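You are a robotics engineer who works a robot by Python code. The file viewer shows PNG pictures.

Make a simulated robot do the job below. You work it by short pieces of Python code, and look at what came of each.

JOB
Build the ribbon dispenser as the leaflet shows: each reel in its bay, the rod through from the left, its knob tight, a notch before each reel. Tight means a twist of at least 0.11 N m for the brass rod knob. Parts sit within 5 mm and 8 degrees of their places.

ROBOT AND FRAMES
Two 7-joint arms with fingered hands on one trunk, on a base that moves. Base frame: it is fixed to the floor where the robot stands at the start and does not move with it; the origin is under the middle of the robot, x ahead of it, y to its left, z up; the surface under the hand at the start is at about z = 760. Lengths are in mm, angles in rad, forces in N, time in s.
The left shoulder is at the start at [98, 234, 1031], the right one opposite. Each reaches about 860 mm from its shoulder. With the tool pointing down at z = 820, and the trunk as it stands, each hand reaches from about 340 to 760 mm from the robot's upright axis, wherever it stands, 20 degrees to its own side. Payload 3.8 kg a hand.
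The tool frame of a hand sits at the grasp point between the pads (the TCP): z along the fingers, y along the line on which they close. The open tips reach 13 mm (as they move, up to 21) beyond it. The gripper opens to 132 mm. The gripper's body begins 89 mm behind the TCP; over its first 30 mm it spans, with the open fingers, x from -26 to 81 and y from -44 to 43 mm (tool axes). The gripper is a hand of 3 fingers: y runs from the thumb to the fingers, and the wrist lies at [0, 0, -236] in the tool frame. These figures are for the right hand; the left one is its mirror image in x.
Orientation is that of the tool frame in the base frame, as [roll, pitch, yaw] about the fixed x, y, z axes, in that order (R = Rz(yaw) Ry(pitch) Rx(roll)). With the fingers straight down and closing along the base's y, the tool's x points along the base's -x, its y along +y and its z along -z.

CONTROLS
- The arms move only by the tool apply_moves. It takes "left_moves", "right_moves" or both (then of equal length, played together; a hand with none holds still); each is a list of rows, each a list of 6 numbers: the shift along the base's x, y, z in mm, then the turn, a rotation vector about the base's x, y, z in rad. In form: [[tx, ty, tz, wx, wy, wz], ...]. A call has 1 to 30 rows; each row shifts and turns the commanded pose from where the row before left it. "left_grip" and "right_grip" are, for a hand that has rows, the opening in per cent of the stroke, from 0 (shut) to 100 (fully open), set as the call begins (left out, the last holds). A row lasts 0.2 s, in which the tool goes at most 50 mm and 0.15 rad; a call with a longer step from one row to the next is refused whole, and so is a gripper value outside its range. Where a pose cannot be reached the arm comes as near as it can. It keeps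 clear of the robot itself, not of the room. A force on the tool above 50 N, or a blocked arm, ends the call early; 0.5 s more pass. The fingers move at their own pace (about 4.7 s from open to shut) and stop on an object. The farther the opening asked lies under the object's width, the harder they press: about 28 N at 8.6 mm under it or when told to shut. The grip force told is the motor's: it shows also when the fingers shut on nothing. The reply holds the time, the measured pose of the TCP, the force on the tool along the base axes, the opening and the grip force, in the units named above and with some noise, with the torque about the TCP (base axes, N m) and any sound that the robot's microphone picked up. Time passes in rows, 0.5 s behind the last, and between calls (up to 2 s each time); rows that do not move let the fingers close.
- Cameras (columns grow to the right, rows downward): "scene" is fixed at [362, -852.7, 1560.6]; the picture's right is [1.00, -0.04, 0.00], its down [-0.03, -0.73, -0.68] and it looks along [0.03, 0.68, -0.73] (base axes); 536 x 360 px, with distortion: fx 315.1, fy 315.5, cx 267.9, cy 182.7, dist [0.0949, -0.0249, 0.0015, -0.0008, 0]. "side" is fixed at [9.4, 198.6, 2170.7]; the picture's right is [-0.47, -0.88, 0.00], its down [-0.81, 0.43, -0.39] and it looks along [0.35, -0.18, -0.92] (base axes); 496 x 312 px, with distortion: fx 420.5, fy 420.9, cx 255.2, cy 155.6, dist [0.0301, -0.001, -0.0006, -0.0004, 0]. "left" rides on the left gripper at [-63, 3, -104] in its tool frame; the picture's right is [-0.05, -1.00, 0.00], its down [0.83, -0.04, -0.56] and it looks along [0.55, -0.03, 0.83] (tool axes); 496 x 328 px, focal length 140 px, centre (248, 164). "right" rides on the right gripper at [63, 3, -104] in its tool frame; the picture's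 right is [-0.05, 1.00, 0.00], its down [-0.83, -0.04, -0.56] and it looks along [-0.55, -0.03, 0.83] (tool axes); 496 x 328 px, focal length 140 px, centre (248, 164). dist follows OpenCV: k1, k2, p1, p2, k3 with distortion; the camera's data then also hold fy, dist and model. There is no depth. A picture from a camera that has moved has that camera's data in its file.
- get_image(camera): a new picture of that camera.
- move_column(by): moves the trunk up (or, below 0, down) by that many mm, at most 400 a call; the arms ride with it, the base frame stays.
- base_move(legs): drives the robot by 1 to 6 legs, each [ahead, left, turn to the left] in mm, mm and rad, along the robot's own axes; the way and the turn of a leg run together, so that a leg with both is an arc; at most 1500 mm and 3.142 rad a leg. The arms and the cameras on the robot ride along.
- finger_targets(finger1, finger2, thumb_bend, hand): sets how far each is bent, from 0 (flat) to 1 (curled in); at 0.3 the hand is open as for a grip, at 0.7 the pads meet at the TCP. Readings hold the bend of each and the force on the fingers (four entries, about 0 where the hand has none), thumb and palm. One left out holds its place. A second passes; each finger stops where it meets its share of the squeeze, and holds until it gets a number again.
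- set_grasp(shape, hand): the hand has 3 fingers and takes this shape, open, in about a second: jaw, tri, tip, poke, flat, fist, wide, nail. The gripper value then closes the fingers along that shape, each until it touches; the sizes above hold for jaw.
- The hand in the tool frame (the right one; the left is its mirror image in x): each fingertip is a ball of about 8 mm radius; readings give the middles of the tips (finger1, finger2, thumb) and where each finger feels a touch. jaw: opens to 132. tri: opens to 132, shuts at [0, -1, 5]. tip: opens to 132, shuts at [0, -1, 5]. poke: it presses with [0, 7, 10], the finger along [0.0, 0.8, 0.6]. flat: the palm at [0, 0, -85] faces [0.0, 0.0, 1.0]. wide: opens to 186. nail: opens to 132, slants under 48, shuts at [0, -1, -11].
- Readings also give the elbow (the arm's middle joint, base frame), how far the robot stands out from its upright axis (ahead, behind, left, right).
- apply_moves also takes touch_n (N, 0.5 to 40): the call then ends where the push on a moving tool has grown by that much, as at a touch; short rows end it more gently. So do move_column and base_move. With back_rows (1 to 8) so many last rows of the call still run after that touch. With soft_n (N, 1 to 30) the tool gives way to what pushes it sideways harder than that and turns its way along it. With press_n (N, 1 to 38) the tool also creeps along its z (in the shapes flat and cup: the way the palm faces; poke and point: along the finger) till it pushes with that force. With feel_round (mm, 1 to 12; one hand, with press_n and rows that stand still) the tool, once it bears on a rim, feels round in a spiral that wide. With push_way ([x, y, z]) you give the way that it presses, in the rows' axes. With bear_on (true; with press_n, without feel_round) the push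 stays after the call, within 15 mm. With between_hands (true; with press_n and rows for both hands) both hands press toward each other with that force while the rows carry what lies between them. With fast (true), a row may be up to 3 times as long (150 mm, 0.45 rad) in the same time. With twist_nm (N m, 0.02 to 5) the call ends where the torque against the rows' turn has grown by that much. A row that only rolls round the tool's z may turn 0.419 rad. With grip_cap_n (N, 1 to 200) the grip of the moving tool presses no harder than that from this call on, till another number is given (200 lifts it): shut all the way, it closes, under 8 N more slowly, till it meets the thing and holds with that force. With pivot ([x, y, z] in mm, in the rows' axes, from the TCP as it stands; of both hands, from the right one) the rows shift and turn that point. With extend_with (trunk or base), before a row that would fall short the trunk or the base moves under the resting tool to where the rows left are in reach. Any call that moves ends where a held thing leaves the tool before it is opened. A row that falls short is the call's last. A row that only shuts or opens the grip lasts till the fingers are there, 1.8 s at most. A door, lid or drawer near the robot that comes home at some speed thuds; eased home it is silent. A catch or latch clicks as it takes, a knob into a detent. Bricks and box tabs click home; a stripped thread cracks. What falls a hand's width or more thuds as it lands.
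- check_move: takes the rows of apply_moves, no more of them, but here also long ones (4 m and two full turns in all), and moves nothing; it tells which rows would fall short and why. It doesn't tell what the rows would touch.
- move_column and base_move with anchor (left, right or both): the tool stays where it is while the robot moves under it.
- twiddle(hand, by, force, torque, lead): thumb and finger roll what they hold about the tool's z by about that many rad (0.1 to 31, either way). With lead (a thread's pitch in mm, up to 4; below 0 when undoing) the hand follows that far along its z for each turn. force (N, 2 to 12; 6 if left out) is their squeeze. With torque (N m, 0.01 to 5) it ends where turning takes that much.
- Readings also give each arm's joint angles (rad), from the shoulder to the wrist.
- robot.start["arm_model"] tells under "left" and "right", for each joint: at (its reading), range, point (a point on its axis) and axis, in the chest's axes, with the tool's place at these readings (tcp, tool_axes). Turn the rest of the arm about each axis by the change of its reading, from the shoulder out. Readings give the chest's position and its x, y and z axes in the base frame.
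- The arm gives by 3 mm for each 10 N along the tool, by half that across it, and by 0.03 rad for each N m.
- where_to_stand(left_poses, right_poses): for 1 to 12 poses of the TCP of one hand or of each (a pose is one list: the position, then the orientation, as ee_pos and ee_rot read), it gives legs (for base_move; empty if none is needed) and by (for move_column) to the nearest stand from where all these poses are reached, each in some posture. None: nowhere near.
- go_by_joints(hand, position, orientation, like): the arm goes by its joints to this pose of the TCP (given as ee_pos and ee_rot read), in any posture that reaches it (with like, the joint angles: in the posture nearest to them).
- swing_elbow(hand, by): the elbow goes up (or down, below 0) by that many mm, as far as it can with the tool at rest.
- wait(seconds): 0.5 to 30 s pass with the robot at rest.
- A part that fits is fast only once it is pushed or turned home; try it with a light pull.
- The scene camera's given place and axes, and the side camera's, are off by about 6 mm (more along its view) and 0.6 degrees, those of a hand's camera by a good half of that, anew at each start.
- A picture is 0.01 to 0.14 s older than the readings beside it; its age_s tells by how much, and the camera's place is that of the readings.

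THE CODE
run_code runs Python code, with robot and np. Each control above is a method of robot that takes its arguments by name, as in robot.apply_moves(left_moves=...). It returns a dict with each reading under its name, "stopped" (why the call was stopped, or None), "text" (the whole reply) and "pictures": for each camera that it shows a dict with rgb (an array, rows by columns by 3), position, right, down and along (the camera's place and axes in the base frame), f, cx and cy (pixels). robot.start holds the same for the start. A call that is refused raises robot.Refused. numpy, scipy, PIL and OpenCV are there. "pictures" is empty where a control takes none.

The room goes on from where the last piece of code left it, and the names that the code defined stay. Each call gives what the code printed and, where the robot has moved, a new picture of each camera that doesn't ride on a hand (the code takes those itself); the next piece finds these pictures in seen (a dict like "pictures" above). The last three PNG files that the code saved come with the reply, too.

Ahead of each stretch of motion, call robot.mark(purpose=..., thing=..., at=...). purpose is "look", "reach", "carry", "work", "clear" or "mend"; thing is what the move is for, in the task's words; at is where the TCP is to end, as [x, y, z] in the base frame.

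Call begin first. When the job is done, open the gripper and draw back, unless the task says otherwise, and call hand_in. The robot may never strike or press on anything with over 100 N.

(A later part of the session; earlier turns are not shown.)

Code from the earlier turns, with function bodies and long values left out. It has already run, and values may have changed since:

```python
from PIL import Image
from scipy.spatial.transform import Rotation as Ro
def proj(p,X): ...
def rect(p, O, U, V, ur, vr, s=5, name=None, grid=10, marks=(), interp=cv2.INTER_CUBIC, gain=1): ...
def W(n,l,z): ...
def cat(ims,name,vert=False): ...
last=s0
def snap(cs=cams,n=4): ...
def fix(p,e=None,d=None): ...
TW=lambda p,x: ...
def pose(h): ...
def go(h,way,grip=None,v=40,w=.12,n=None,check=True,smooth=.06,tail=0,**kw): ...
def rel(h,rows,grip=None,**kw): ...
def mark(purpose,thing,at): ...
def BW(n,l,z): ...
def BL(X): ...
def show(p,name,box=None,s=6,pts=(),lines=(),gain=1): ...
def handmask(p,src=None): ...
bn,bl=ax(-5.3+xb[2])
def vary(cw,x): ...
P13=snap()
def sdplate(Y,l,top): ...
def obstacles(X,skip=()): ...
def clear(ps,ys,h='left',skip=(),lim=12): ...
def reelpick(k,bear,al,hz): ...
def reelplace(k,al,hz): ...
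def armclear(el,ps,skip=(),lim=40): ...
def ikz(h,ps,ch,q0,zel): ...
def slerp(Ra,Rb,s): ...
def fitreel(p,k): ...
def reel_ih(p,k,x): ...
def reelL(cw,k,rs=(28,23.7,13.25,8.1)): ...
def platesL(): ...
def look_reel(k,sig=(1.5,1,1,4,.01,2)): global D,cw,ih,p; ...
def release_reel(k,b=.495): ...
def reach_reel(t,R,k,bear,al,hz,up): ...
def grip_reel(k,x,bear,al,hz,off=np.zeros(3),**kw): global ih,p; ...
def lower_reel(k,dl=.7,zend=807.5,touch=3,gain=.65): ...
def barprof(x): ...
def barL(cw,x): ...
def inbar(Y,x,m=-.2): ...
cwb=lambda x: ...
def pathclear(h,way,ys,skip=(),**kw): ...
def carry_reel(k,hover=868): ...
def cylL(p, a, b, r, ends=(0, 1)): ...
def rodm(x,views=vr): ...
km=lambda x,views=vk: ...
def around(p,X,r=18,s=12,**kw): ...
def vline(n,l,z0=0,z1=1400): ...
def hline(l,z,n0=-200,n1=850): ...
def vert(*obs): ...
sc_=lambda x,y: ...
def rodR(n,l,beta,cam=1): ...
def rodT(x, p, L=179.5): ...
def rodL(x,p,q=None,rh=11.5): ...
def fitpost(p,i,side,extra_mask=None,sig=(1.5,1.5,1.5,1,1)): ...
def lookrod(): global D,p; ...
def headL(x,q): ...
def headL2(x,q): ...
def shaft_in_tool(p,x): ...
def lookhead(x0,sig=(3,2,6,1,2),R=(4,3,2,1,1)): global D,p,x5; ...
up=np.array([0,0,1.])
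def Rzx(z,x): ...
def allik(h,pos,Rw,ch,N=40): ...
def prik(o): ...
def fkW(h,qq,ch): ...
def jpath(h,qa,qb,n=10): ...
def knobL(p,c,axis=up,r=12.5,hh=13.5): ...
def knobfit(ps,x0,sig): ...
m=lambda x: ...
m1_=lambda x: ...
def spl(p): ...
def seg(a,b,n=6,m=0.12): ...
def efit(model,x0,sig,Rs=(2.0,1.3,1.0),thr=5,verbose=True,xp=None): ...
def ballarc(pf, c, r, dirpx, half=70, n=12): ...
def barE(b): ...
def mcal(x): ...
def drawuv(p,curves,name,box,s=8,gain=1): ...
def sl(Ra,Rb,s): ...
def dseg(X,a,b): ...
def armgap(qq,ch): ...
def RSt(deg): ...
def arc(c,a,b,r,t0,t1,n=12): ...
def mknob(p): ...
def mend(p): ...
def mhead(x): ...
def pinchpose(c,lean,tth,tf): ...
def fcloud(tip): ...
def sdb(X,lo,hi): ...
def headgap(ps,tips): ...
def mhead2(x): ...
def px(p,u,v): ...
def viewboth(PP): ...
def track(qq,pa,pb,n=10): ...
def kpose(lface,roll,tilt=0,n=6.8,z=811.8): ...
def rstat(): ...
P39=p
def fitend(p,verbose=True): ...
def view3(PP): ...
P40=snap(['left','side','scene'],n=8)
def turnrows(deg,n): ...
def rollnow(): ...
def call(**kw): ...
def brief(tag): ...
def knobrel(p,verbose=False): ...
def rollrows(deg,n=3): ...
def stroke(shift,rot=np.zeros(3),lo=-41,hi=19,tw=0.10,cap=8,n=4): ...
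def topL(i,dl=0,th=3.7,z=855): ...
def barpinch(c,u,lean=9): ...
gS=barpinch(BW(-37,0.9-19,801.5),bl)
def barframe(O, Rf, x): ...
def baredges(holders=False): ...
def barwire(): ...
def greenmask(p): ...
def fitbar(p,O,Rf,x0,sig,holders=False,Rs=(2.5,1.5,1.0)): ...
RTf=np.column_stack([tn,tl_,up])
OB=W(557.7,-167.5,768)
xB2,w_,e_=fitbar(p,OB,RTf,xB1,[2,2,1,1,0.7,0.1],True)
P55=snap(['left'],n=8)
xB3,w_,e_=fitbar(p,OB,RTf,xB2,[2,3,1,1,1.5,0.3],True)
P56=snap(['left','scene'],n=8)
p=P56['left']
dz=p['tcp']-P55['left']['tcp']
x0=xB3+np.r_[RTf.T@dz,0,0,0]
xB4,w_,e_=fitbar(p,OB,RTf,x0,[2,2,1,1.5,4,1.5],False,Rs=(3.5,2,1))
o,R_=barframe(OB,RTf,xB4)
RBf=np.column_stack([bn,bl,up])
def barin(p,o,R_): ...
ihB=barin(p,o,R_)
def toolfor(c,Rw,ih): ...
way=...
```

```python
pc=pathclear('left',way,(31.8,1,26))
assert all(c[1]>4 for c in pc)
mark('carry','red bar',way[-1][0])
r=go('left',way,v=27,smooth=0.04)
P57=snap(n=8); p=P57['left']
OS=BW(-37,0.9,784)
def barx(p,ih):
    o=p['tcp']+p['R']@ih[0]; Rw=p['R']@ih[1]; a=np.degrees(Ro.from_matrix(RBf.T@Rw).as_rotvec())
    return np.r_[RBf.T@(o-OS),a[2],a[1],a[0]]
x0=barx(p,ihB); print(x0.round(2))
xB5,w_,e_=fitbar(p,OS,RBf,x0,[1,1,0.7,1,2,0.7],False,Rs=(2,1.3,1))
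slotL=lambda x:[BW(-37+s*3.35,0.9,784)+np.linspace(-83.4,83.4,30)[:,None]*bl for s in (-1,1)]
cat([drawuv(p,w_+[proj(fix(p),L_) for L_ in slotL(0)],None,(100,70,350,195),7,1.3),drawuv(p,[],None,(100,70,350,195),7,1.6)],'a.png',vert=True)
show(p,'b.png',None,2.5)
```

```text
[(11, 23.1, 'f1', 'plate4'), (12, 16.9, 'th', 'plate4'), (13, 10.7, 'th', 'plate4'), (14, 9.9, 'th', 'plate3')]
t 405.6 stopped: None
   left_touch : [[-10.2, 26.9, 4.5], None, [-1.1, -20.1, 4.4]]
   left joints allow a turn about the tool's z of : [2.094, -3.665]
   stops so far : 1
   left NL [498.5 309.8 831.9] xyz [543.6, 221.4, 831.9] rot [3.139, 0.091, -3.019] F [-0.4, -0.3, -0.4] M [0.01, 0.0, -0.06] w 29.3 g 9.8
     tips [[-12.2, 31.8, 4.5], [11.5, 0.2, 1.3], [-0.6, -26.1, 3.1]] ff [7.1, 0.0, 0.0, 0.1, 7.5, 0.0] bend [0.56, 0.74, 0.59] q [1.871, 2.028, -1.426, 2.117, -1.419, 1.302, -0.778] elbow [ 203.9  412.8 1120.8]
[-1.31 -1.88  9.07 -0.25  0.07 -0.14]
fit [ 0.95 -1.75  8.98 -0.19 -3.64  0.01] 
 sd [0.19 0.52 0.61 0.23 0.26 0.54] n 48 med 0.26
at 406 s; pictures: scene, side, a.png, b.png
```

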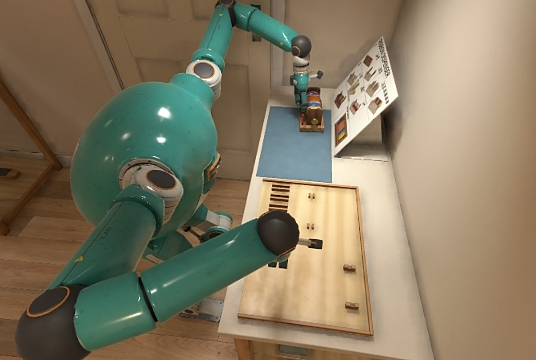

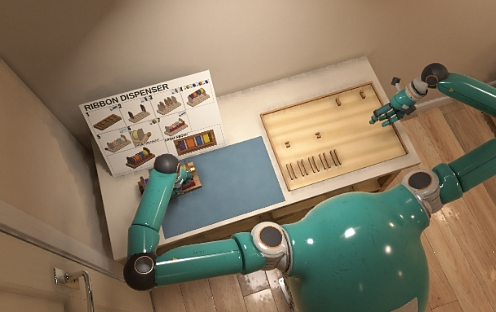

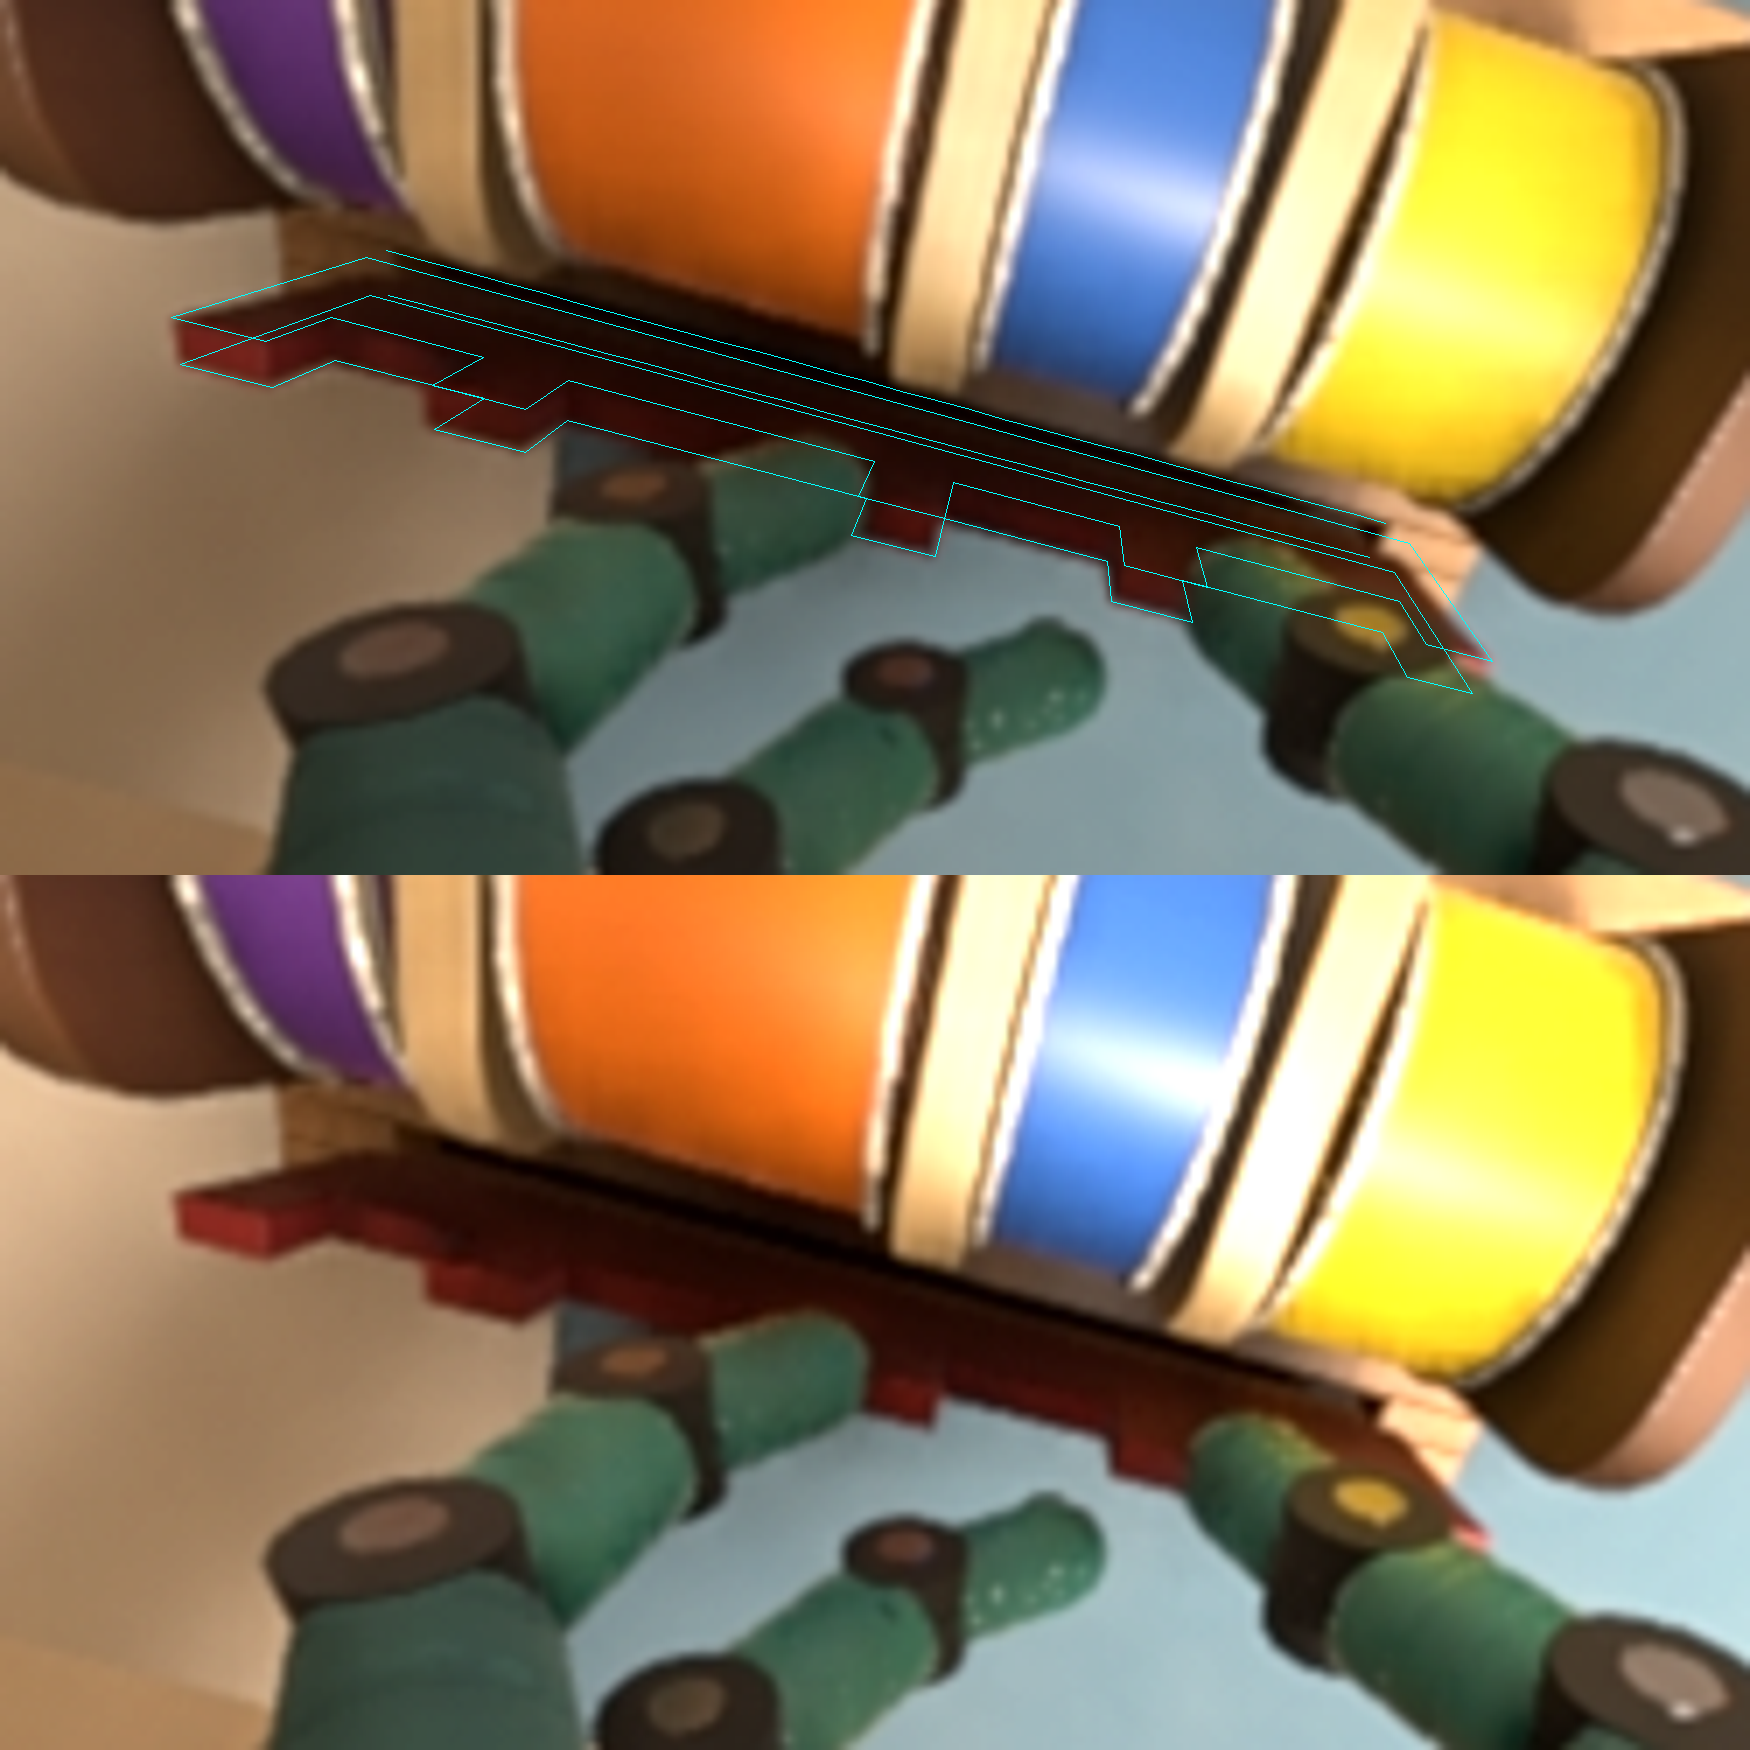

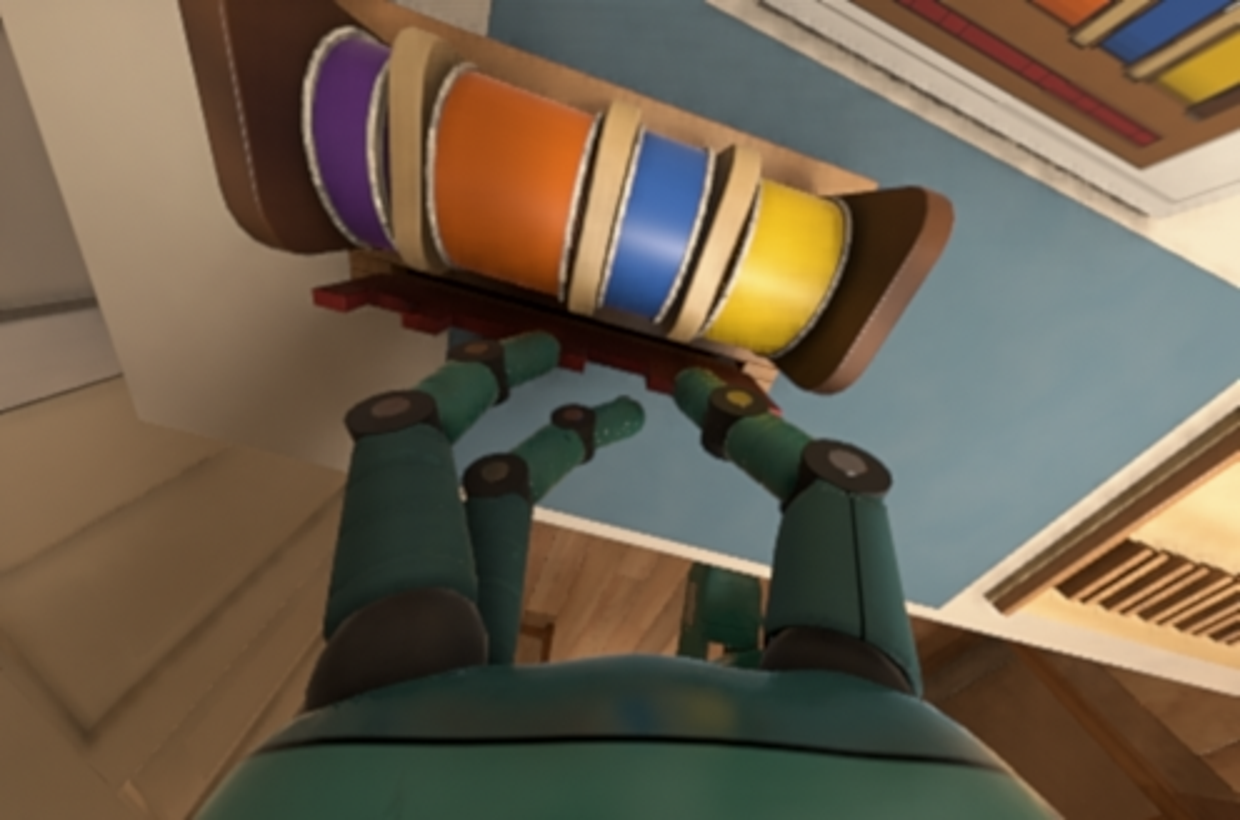

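```python
def gam(p,g=0.45):
    q=dict(p); q['rgb']=np.clip(255*(np.asarray(p['rgb'],float)/160)**g,0,255).astype('uint8'); q.pop('spl',None); q.pop('spl2',None); return q
P57b=snap(['left'],n=20); p=P57b['left']; pg=gam(p)
ims=[rect(pg,BW(-37,0.9,z_),-bl,-bn,(-108,108),(-14,16),s=8,grid=10) for z_ in (784,793)]
ims.append(drawuv(pg,[],None,(128,92,344,172),8))
cat(ims,'a.png',vert=True)
cat([around(P57['scene'],BW(-30,-60,800),r=18,s=22)],'b.png')
```

```text
at 406 s; pictures: a.png, b.png
```

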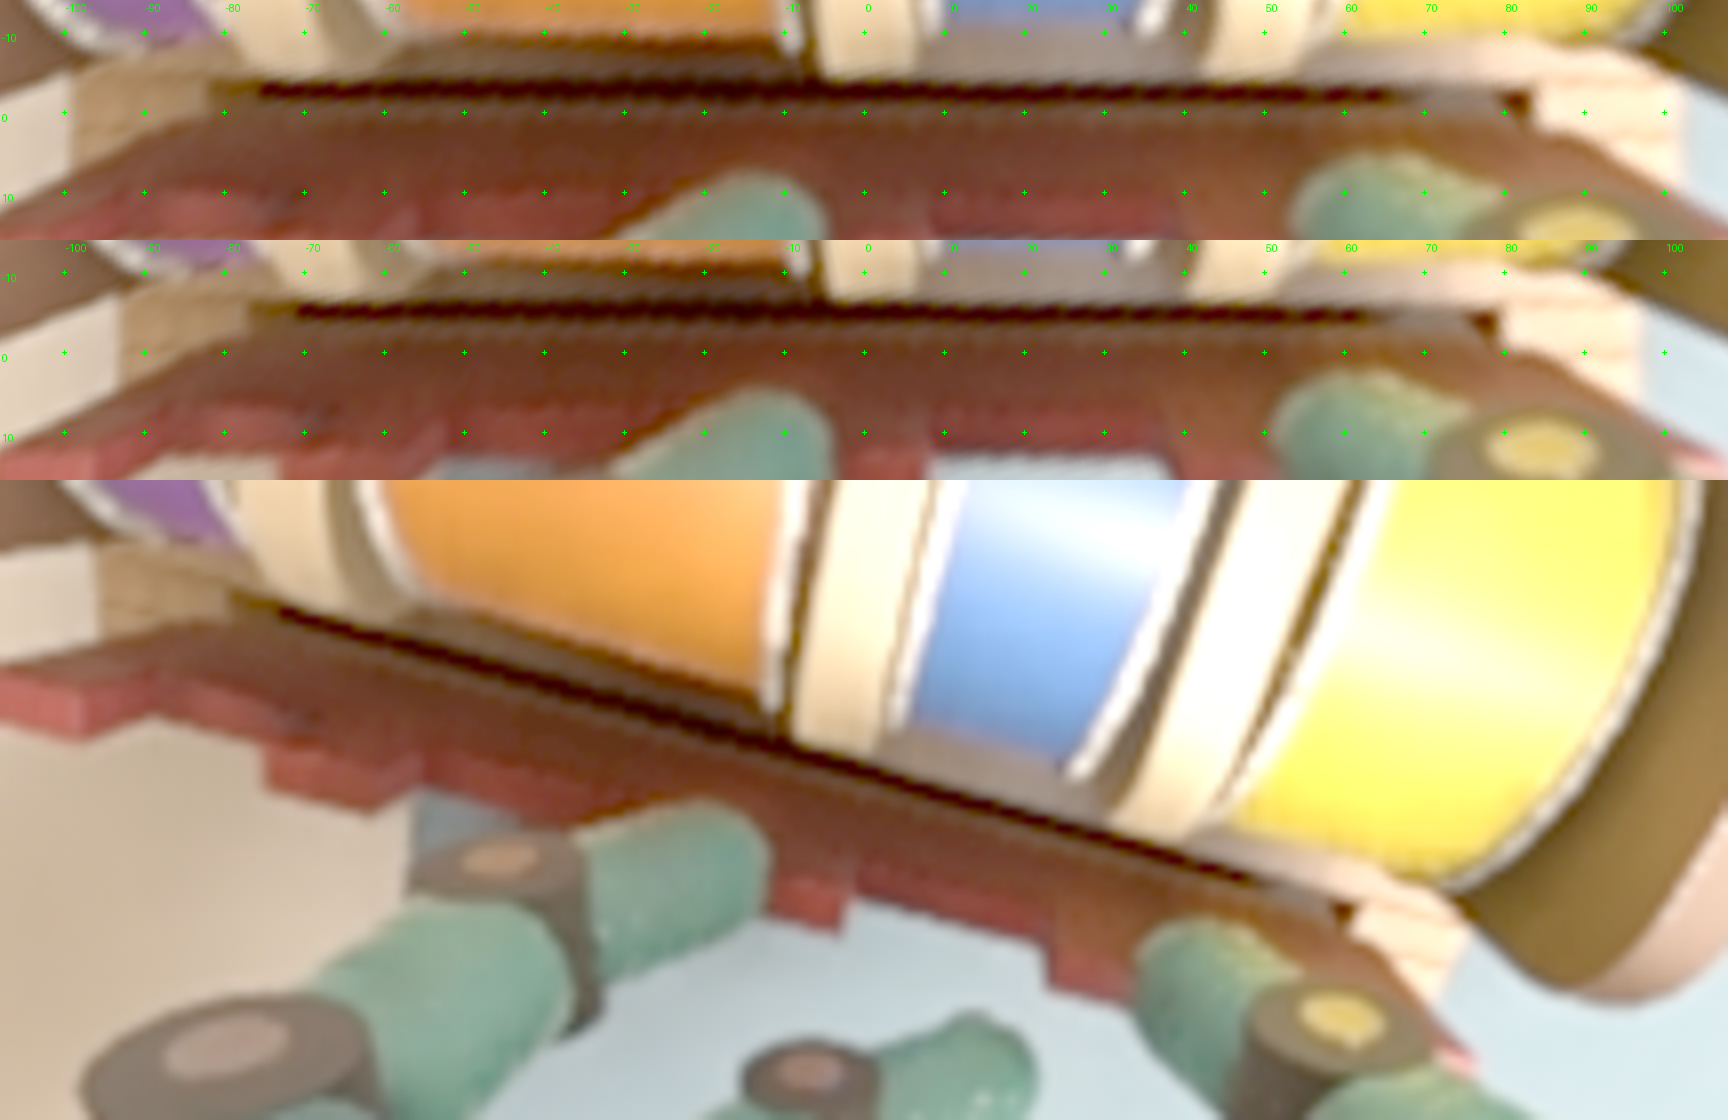

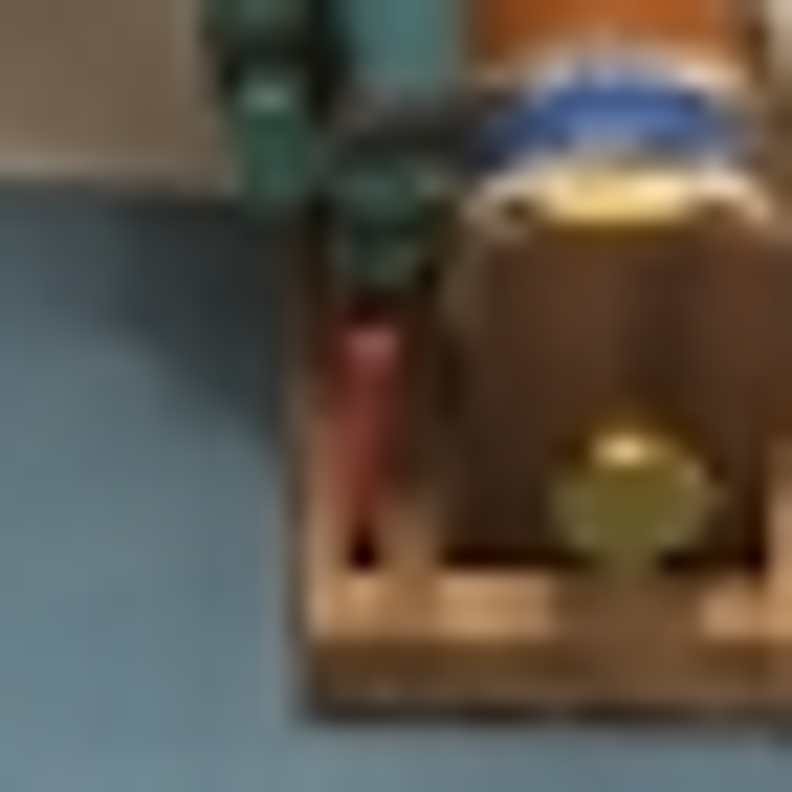

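```python
mark('carry','red bar',gS[0])
d_=1.1*bn+0.6*bl-6.0*up
r=rel('left',[list(d_/3)+[0,0,0]]*3)
def lookslot(zf=None):
    PP=snap(['left'],n=16); p=PP['left']; pg=gam(p); x=barx(p,ihB); print('bar by hand pose',x.round(2))
    ims=[rect(pg,BW(-37,0.9,784),-bl,-bn,(-108,108),(-10,12),s=8,grid=10)]
    z_=784+max(x[2]+0.7,0)
    row=[rect(pg,BW(-37,0.9,zz),-bl,-bn,ur,(-8,10),s=14,grid=5) for zz in (784,z_) for ur in ((-103,-72),(72,103))]
    im=Image.new('RGB',(sum(i.width for i in row),row[0].height)); k=0
    for i in row: im.paste(i,(k,0)); k+=i.width
    cat(ims+[im],'a.png',vert=True); return p
p=lookslot()
```

```text
t 406.5 stopped: None
   left_touch : [[-9.8, 26.2, 5.6], None, [-0.8, -19.7, 3.8]]
   left joints allow a turn about the tool's z of : [2.094, -3.665]
   stops so far : 1
   left NL [500.2 310.3 827.1] xyz [545.3, 221.6, 827.1] rot [3.139, 0.093, -3.019] F [0.5, -0.4, -0.9] M [-0.01, 0.0, -0.02] w 29.3 g 10.6
     tips [[-12.2, 31.8, 4.5], [11.5, 0.2, 1.3], [-0.6, -26.1, 3.1]] ff [7.1, 0.0, 0.1, 0.0, 7.6, 0.1] bend [0.56, 0.74, 0.59] q [1.861, 2.019, -1.431, 2.114, -1.429, 1.288, -0.775] elbow [ 207.8  414.4 1121.6]
bar by hand pose [ 0.63 -1.44  3.92 -0.28 -0.03 -0.09]
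at 407 s; pictures: scene, side, a.png
```

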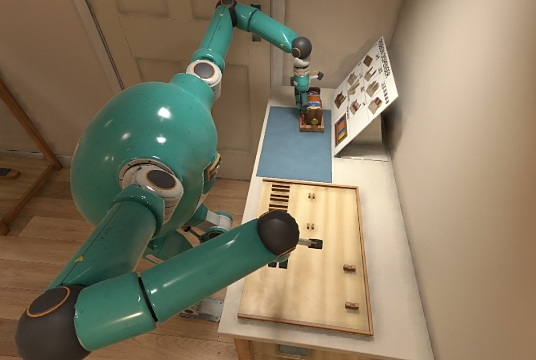

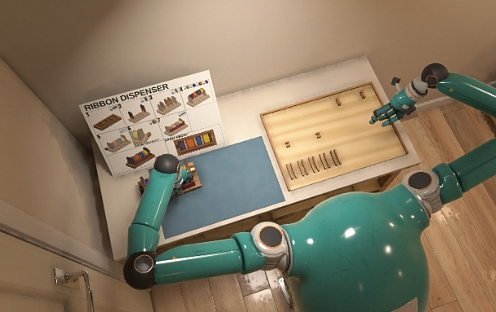

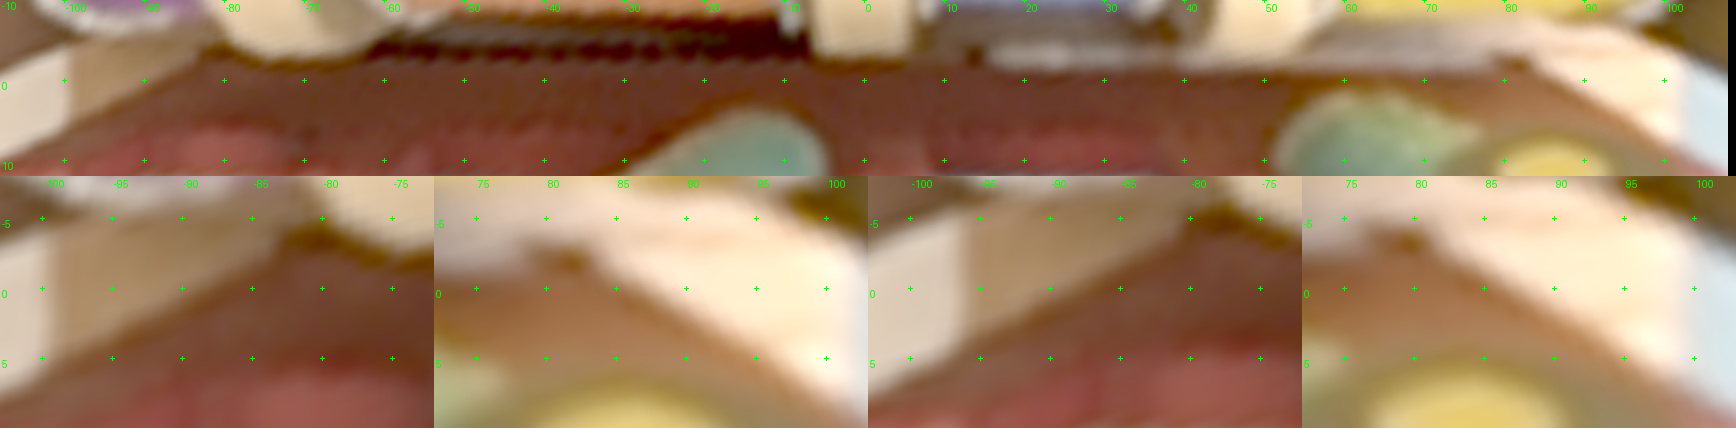

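```python
rows=[list(-1.2*up-0.05*bn+0.05*bl)+[0,0,0]]*2+[[0,0,-0.8,0,0,0]]*6+[[0,0,-1.4,0,0,0]]*7+[[0,0,-0.8,0,0,0]]*7
r=rel('left',rows,touch_n=2.6)
p=lookslot()
```

```text
t 408.2 stopped: stopped in row 6 (left hand): the force on the tool changed by as much as was asked; the commanded pose now lies on the row's line, as far along as the tool got
   left_touch : [[-10.7, 26.8, 5.1], None, [0.1, -21.6, 4.7]]
   left joints allow a turn about the tool's z of : [2.094, -3.665]
   stops so far : 1
   stopped in row 6 (left hand) : the force on the tool changed by as much as was asked; the commanded pose now lies on the row's line, as far along as the tool got
   left NL [499.  311.3 823.3] xyz [544.3, 222.8, 823.3] rot [3.139, 0.093, -3.019] F [-0.1, 0.9, 0.9] M [-0.01, -0.01, 0.01] w 29.6 g 10.5
     tips [[-12.2, 31.8, 4.5], [11.5, 0.2, 1.3], [-0.6, -26.1, 3.1]] ff [7.3, 0.1, 0.1, 0.0, 8.5, 0.1] bend [0.55, 0.74, 0.59] q [1.852, 2.023, -1.435, 2.117, -1.433, 1.276, -0.777] elbow [ 206.3  416.3 1123.6]
bar by hand pose [-0.73 -0.74  0.17 -0.27 -0.06 -0.14]
at 408 s; pictures: scene, side, a.png
```

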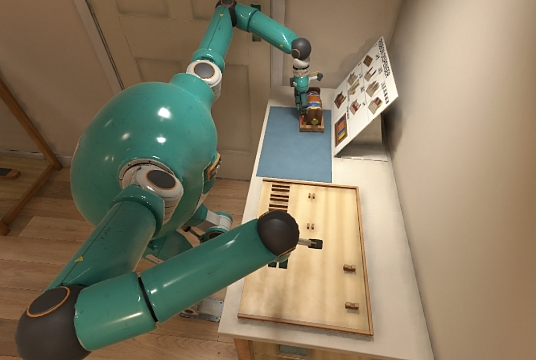

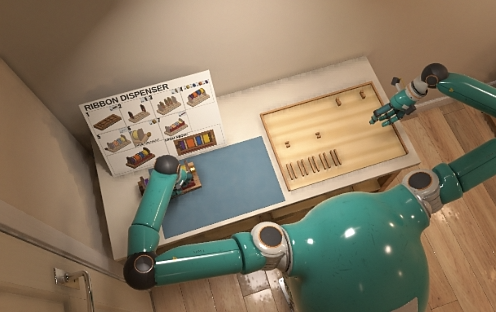

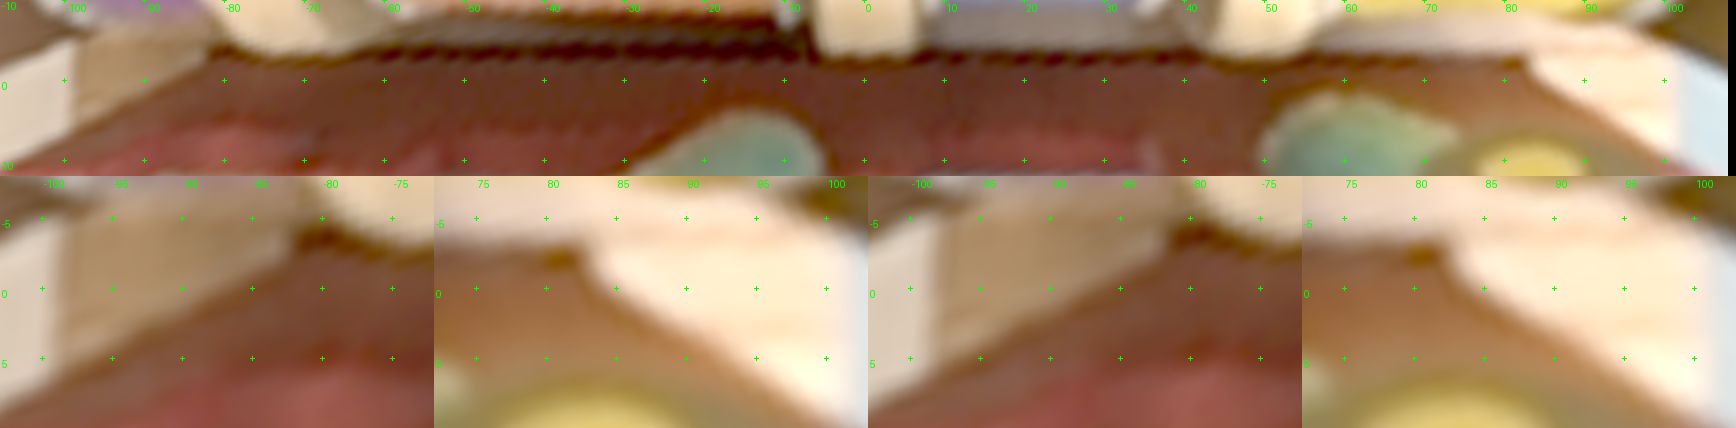

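```python
rows=[list(0.7*up+0.5*bn)+[0,0,0],list(0.1*up+0.7*bn)+[0,0,0]]+[[0,0,-0.7,0,0,0]]*5+[[0,0,-1.4,0,0,0]]*7+[[0,0,-0.8,0,0,0]]*7
r=rel('left',rows,touch_n=2.6)
p=lookslot()
```

```text
t 412.3 stopped: stopped in row 18 (left hand): the force on the tool changed by as much as was asked; the commanded pose now lies on the row's line, as far along as the tool got
   left_touch : [[-10.2, 25.9, 5.2], None, [-0.4, -21.1, 5.9]]
   left joints allow a turn about the tool's z of : [2.094, -3.665]
   stops so far : 1
   stopped in row 18 (left hand) : the force on the tool changed by as much as was asked; the commanded pose now lies on the row's line, as far along as the tool got
   left NL [500.1 310.7 810. ] xyz [545.3, 222.0, 810.0] rot [3.139, 0.093, -3.019] F [0.7, 0.3, 1.3] M [-0.06, 0.0, -0.02] w 29.6 g 9.9
     tips [[-12.2, 31.8, 4.5], [11.5, 0.2, 1.3], [0.3, -26.1, 4.6]] ff [7.4, 0.1, 0.0, 0.0, 8.7, 0.0] bend [0.56, 0.74, 0.59] q [1.824, 2.009, -1.45, 2.114, -1.454, 1.236, -0.77] elbow [ 212.3  413.6 1121.9]
bar by hand pose [  0.72  -0.63 -13.03  -0.23  -0.08  -0.19]
at 412 s; pictures: scene, side, a.png
```

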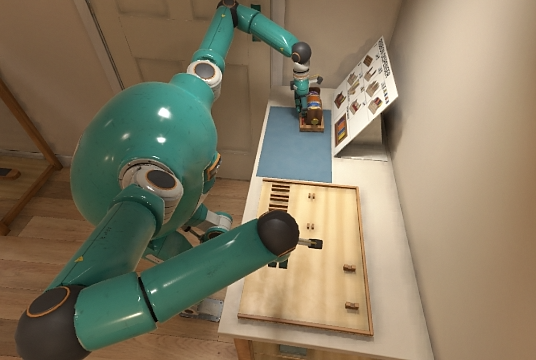

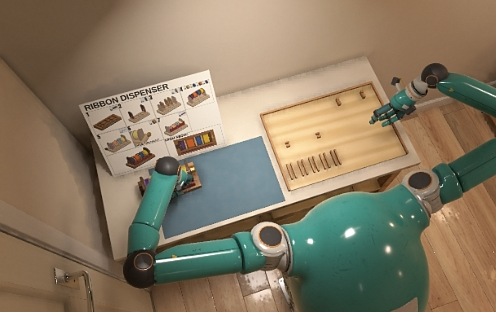

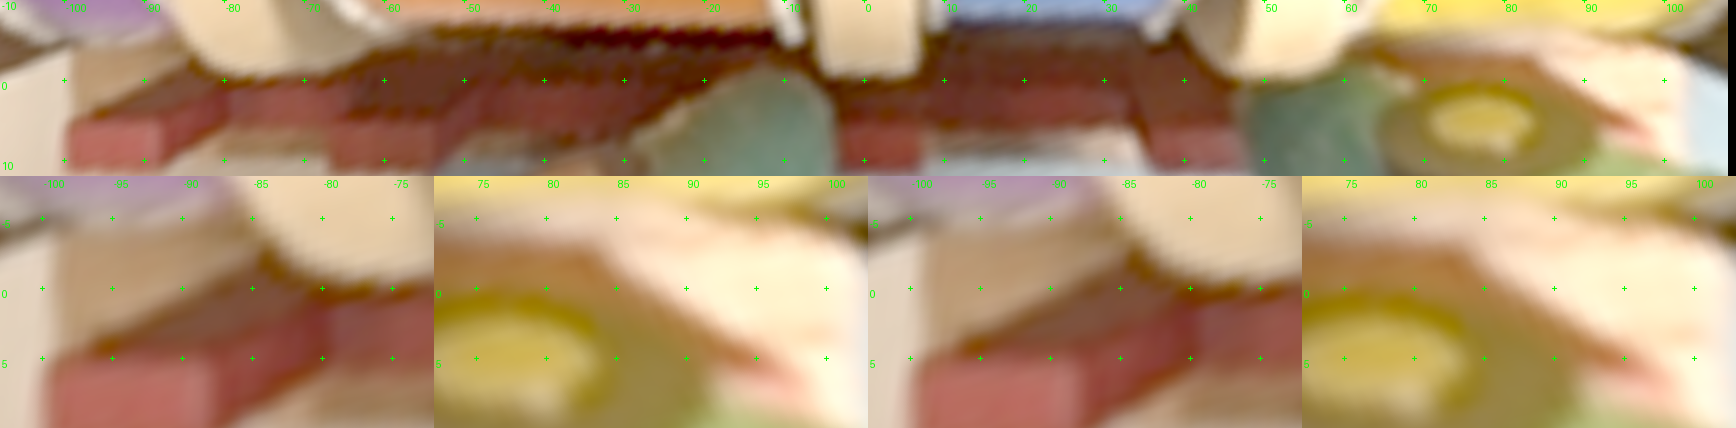

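```python
P58=p
mark('work','red bar',pose('left')[0]-2*up)
r=rel('left',[[0,0,-0.6,0,0,0]]*12,touch_n=7.5)
p=lookslot()
for p_ in (P58,p):
    pf=fix(p_); mk=np.maximum(handmask(p_),greenmask(p_)); E=baredges()[2:]
    def m(x):
        o,R_=barframe(OS,RBf,x); out=[]
        for L_ in E:
            uv=proj(pf,o+L_@R_.T); ui=np.clip(uv.round().astype(int),0,[495,327]); out.append((p_,uv,mk[ui[:,1],ui[:,0]]==0))
        return out
    x=efit(m,barx(p_,ihB),[0.3,0.3,2,0.2,0.5,1.5])
cat([drawuv(gam(p_),[],None,(110,95,330,185),7) for p_ in (P58,p)],'b.png',vert=True)
```

```text
t 414.4 stopped: stopped in row 8 (left hand): the force on the tool changed by as much as was asked; the commanded pose now lies on the row's line, as far along as the tool got
   left_touch : [[-9.5, 26.3, 5.5], None, [0.3, -21.0, 5.7]]
   left joints allow a turn about the tool's z of : [2.094, -3.665]
   stops so far : 1
   stopped in row 8 (left hand) : the force on the tool changed by as much as was asked; the commanded pose now lies on the row's line, as far along as the tool got
   left NL [500.6 310.2 810.3] xyz [545.7, 221.4, 810.3] rot [3.139, 0.093, -3.019] F [-0.9, 1.4, 2.1] M [-0.07, 0.0, 0.0] w 29.7 g 9.9
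     tips [[-12.2, 31.8, 4.5], [11.5, 0.2, 1.3], [0.2, -25.0, 3.2]] ff [7.1, 0.1, 0.1, 0.0, 9.2, 0.0] bend [0.55, 0.74, 0.59] q [1.819, 2.007, -1.447, 2.114, -1.456, 1.236, -0.768] elbow [ 211.5  414.5 1121. ]
bar by hand pose [  1.12  -1.1  -13.01  -0.25  -0.04  -0.14]
fit [  0.72  -0.64 -13.5   -0.2   -0.12   0.09] 
 sd [0.23 0.28 0.45 0.18 0.37 0.48] n 18 med 0.23
fit [  1.09  -1.1  -12.8   -0.24  -0.06   0.19] 
 sd [0.23 0.28 0.45 0.18 0.37 0.48] n 18 med 0.09
at 414 s; pictures: scene, side, a.png, b.png
```

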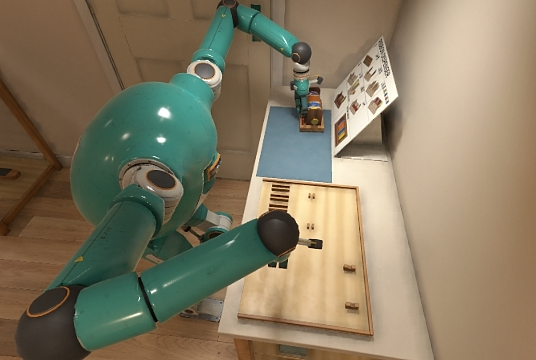

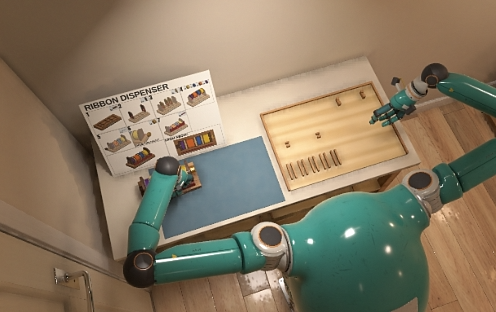

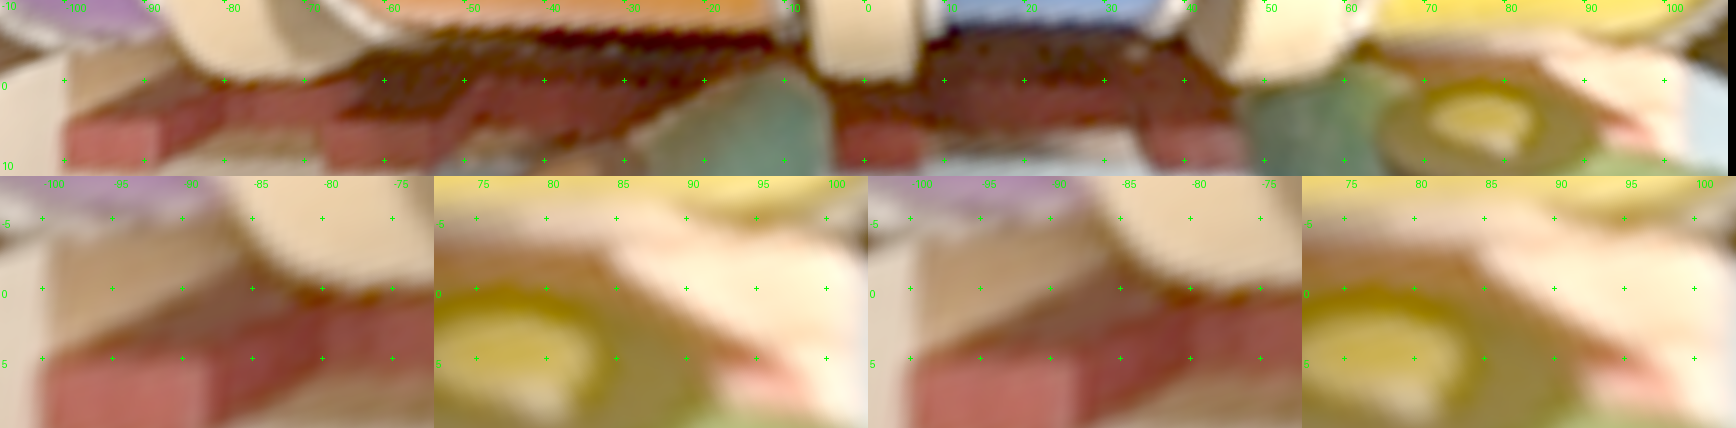

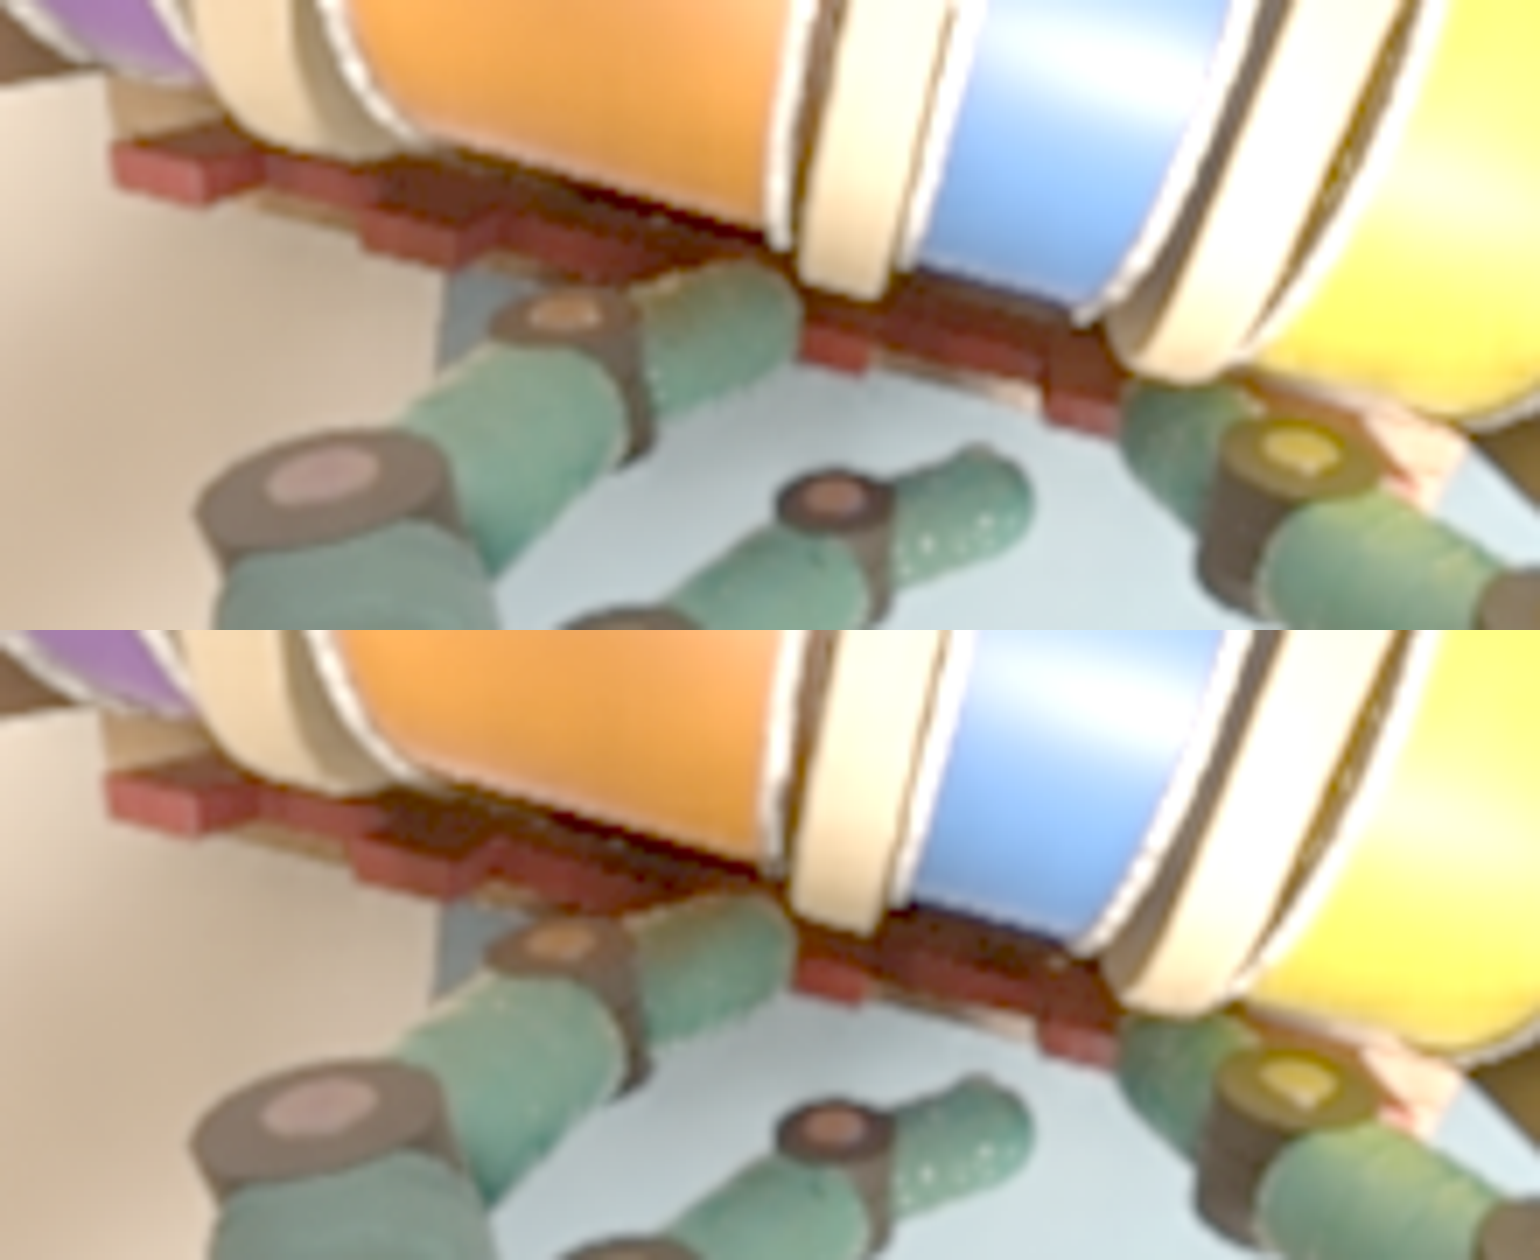

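```python
cands=[]
for k,v in list(globals().items()):
    if k.startswith('P') and isinstance(v,dict):
        for p_ in ([v] if 'rgb' in v else [x for x in v.values() if isinstance(x,dict) and 'rgb' in x]):
            if p_.get('cam') in ('left','right') and 'r' in p_:
                c=BL(fix(p_)['position'])
                if -110<c[0]<40 and abs(c[1])<220 and p_['r']['time']<406.2: cands.append((k,p_,c))
for k,p_,c in cands: print(k,p_['cam'],c.round(0),end=' | ')
p_=P57b['left']; pg=gam(p_,0.4)
ims=[]
for le in (83.1,-82.5):
    ims.append(rect(pg,BW(-37,le,784),bn,-up,(-8,10),(-6,26),s=20,grid=2))
cat(ims,'a.png')
```

```text
P left [  4. 158. 925.] | P13 left [ -8. -42. 937.] | P31 left [  4. 158. 925.] | P34 left [  4. 158. 924.] | P35 left [  4. 158. 924.] | P36 left [ 33. 198. 889.] | P37 left [ 33. 198. 889.] | P38 left [ 34. 198. 890.] | P40 left [ 34. 200. 890.] | P40 right [ -32. -208.  865.] | P41 left [ 34. 200. 890.] | P41 right [  -5. -208.  878.] | P42 left [ 33. 199. 890.] | P42 right [  23. -208.  876.] | P43 left [ 33. 199. 890.] | P43 right [  27. -210.  877.] | P44 left [ 33. 199. 890.] | P44 right [  26. -211.  876.] | P45 left [ 33. 199. 890.] | P45 right [  27. -208.  877.] | P46 left [ 32. 200. 895.] | P46 right [  13. -207.  880.] | P47 left [ 34. 198. 889.] | P47 right [ -26. -206.  871.] | P48 left [ 34. 199. 890.] | P48 right [ -26. -206.  871.] | P49 left [ 34. 198. 889.] | P49 right [ -27. -206.  871.] | P50 left [ 35. 198. 889.] | P50 right [ -12. -205.  878.] | P51 left [ 35. 198. 889.] | P51 right [  -2. -205.  880.] | P52 left [ 34. 199. 889.] | P57 left [  9.  -8. 946.] | P57b left [  9.  -8. 946.] |
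at 414 s; pictures: a.png
```

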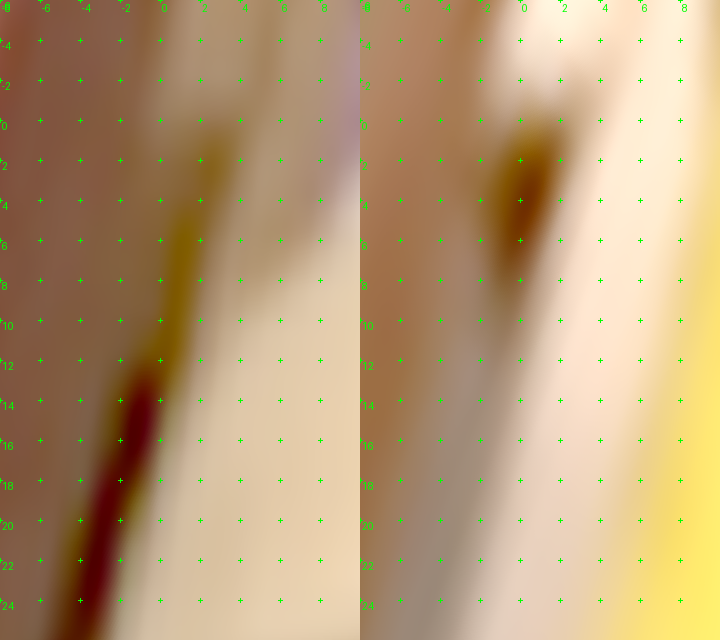

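```python
ims=[]
for p_,le in ((P40['right'],83.5),(P39,83.5),(P13['left'],83.9),(P13['left'],-82.1)):
    ims.append(rect(gam(p_,0.6),BW(-37,le,784),bn,-up,(-10,10),(-6,26),s=20,grid=2))
cat(ims,'a.png')
```

```text
at 414 s; pictures: a.png
```

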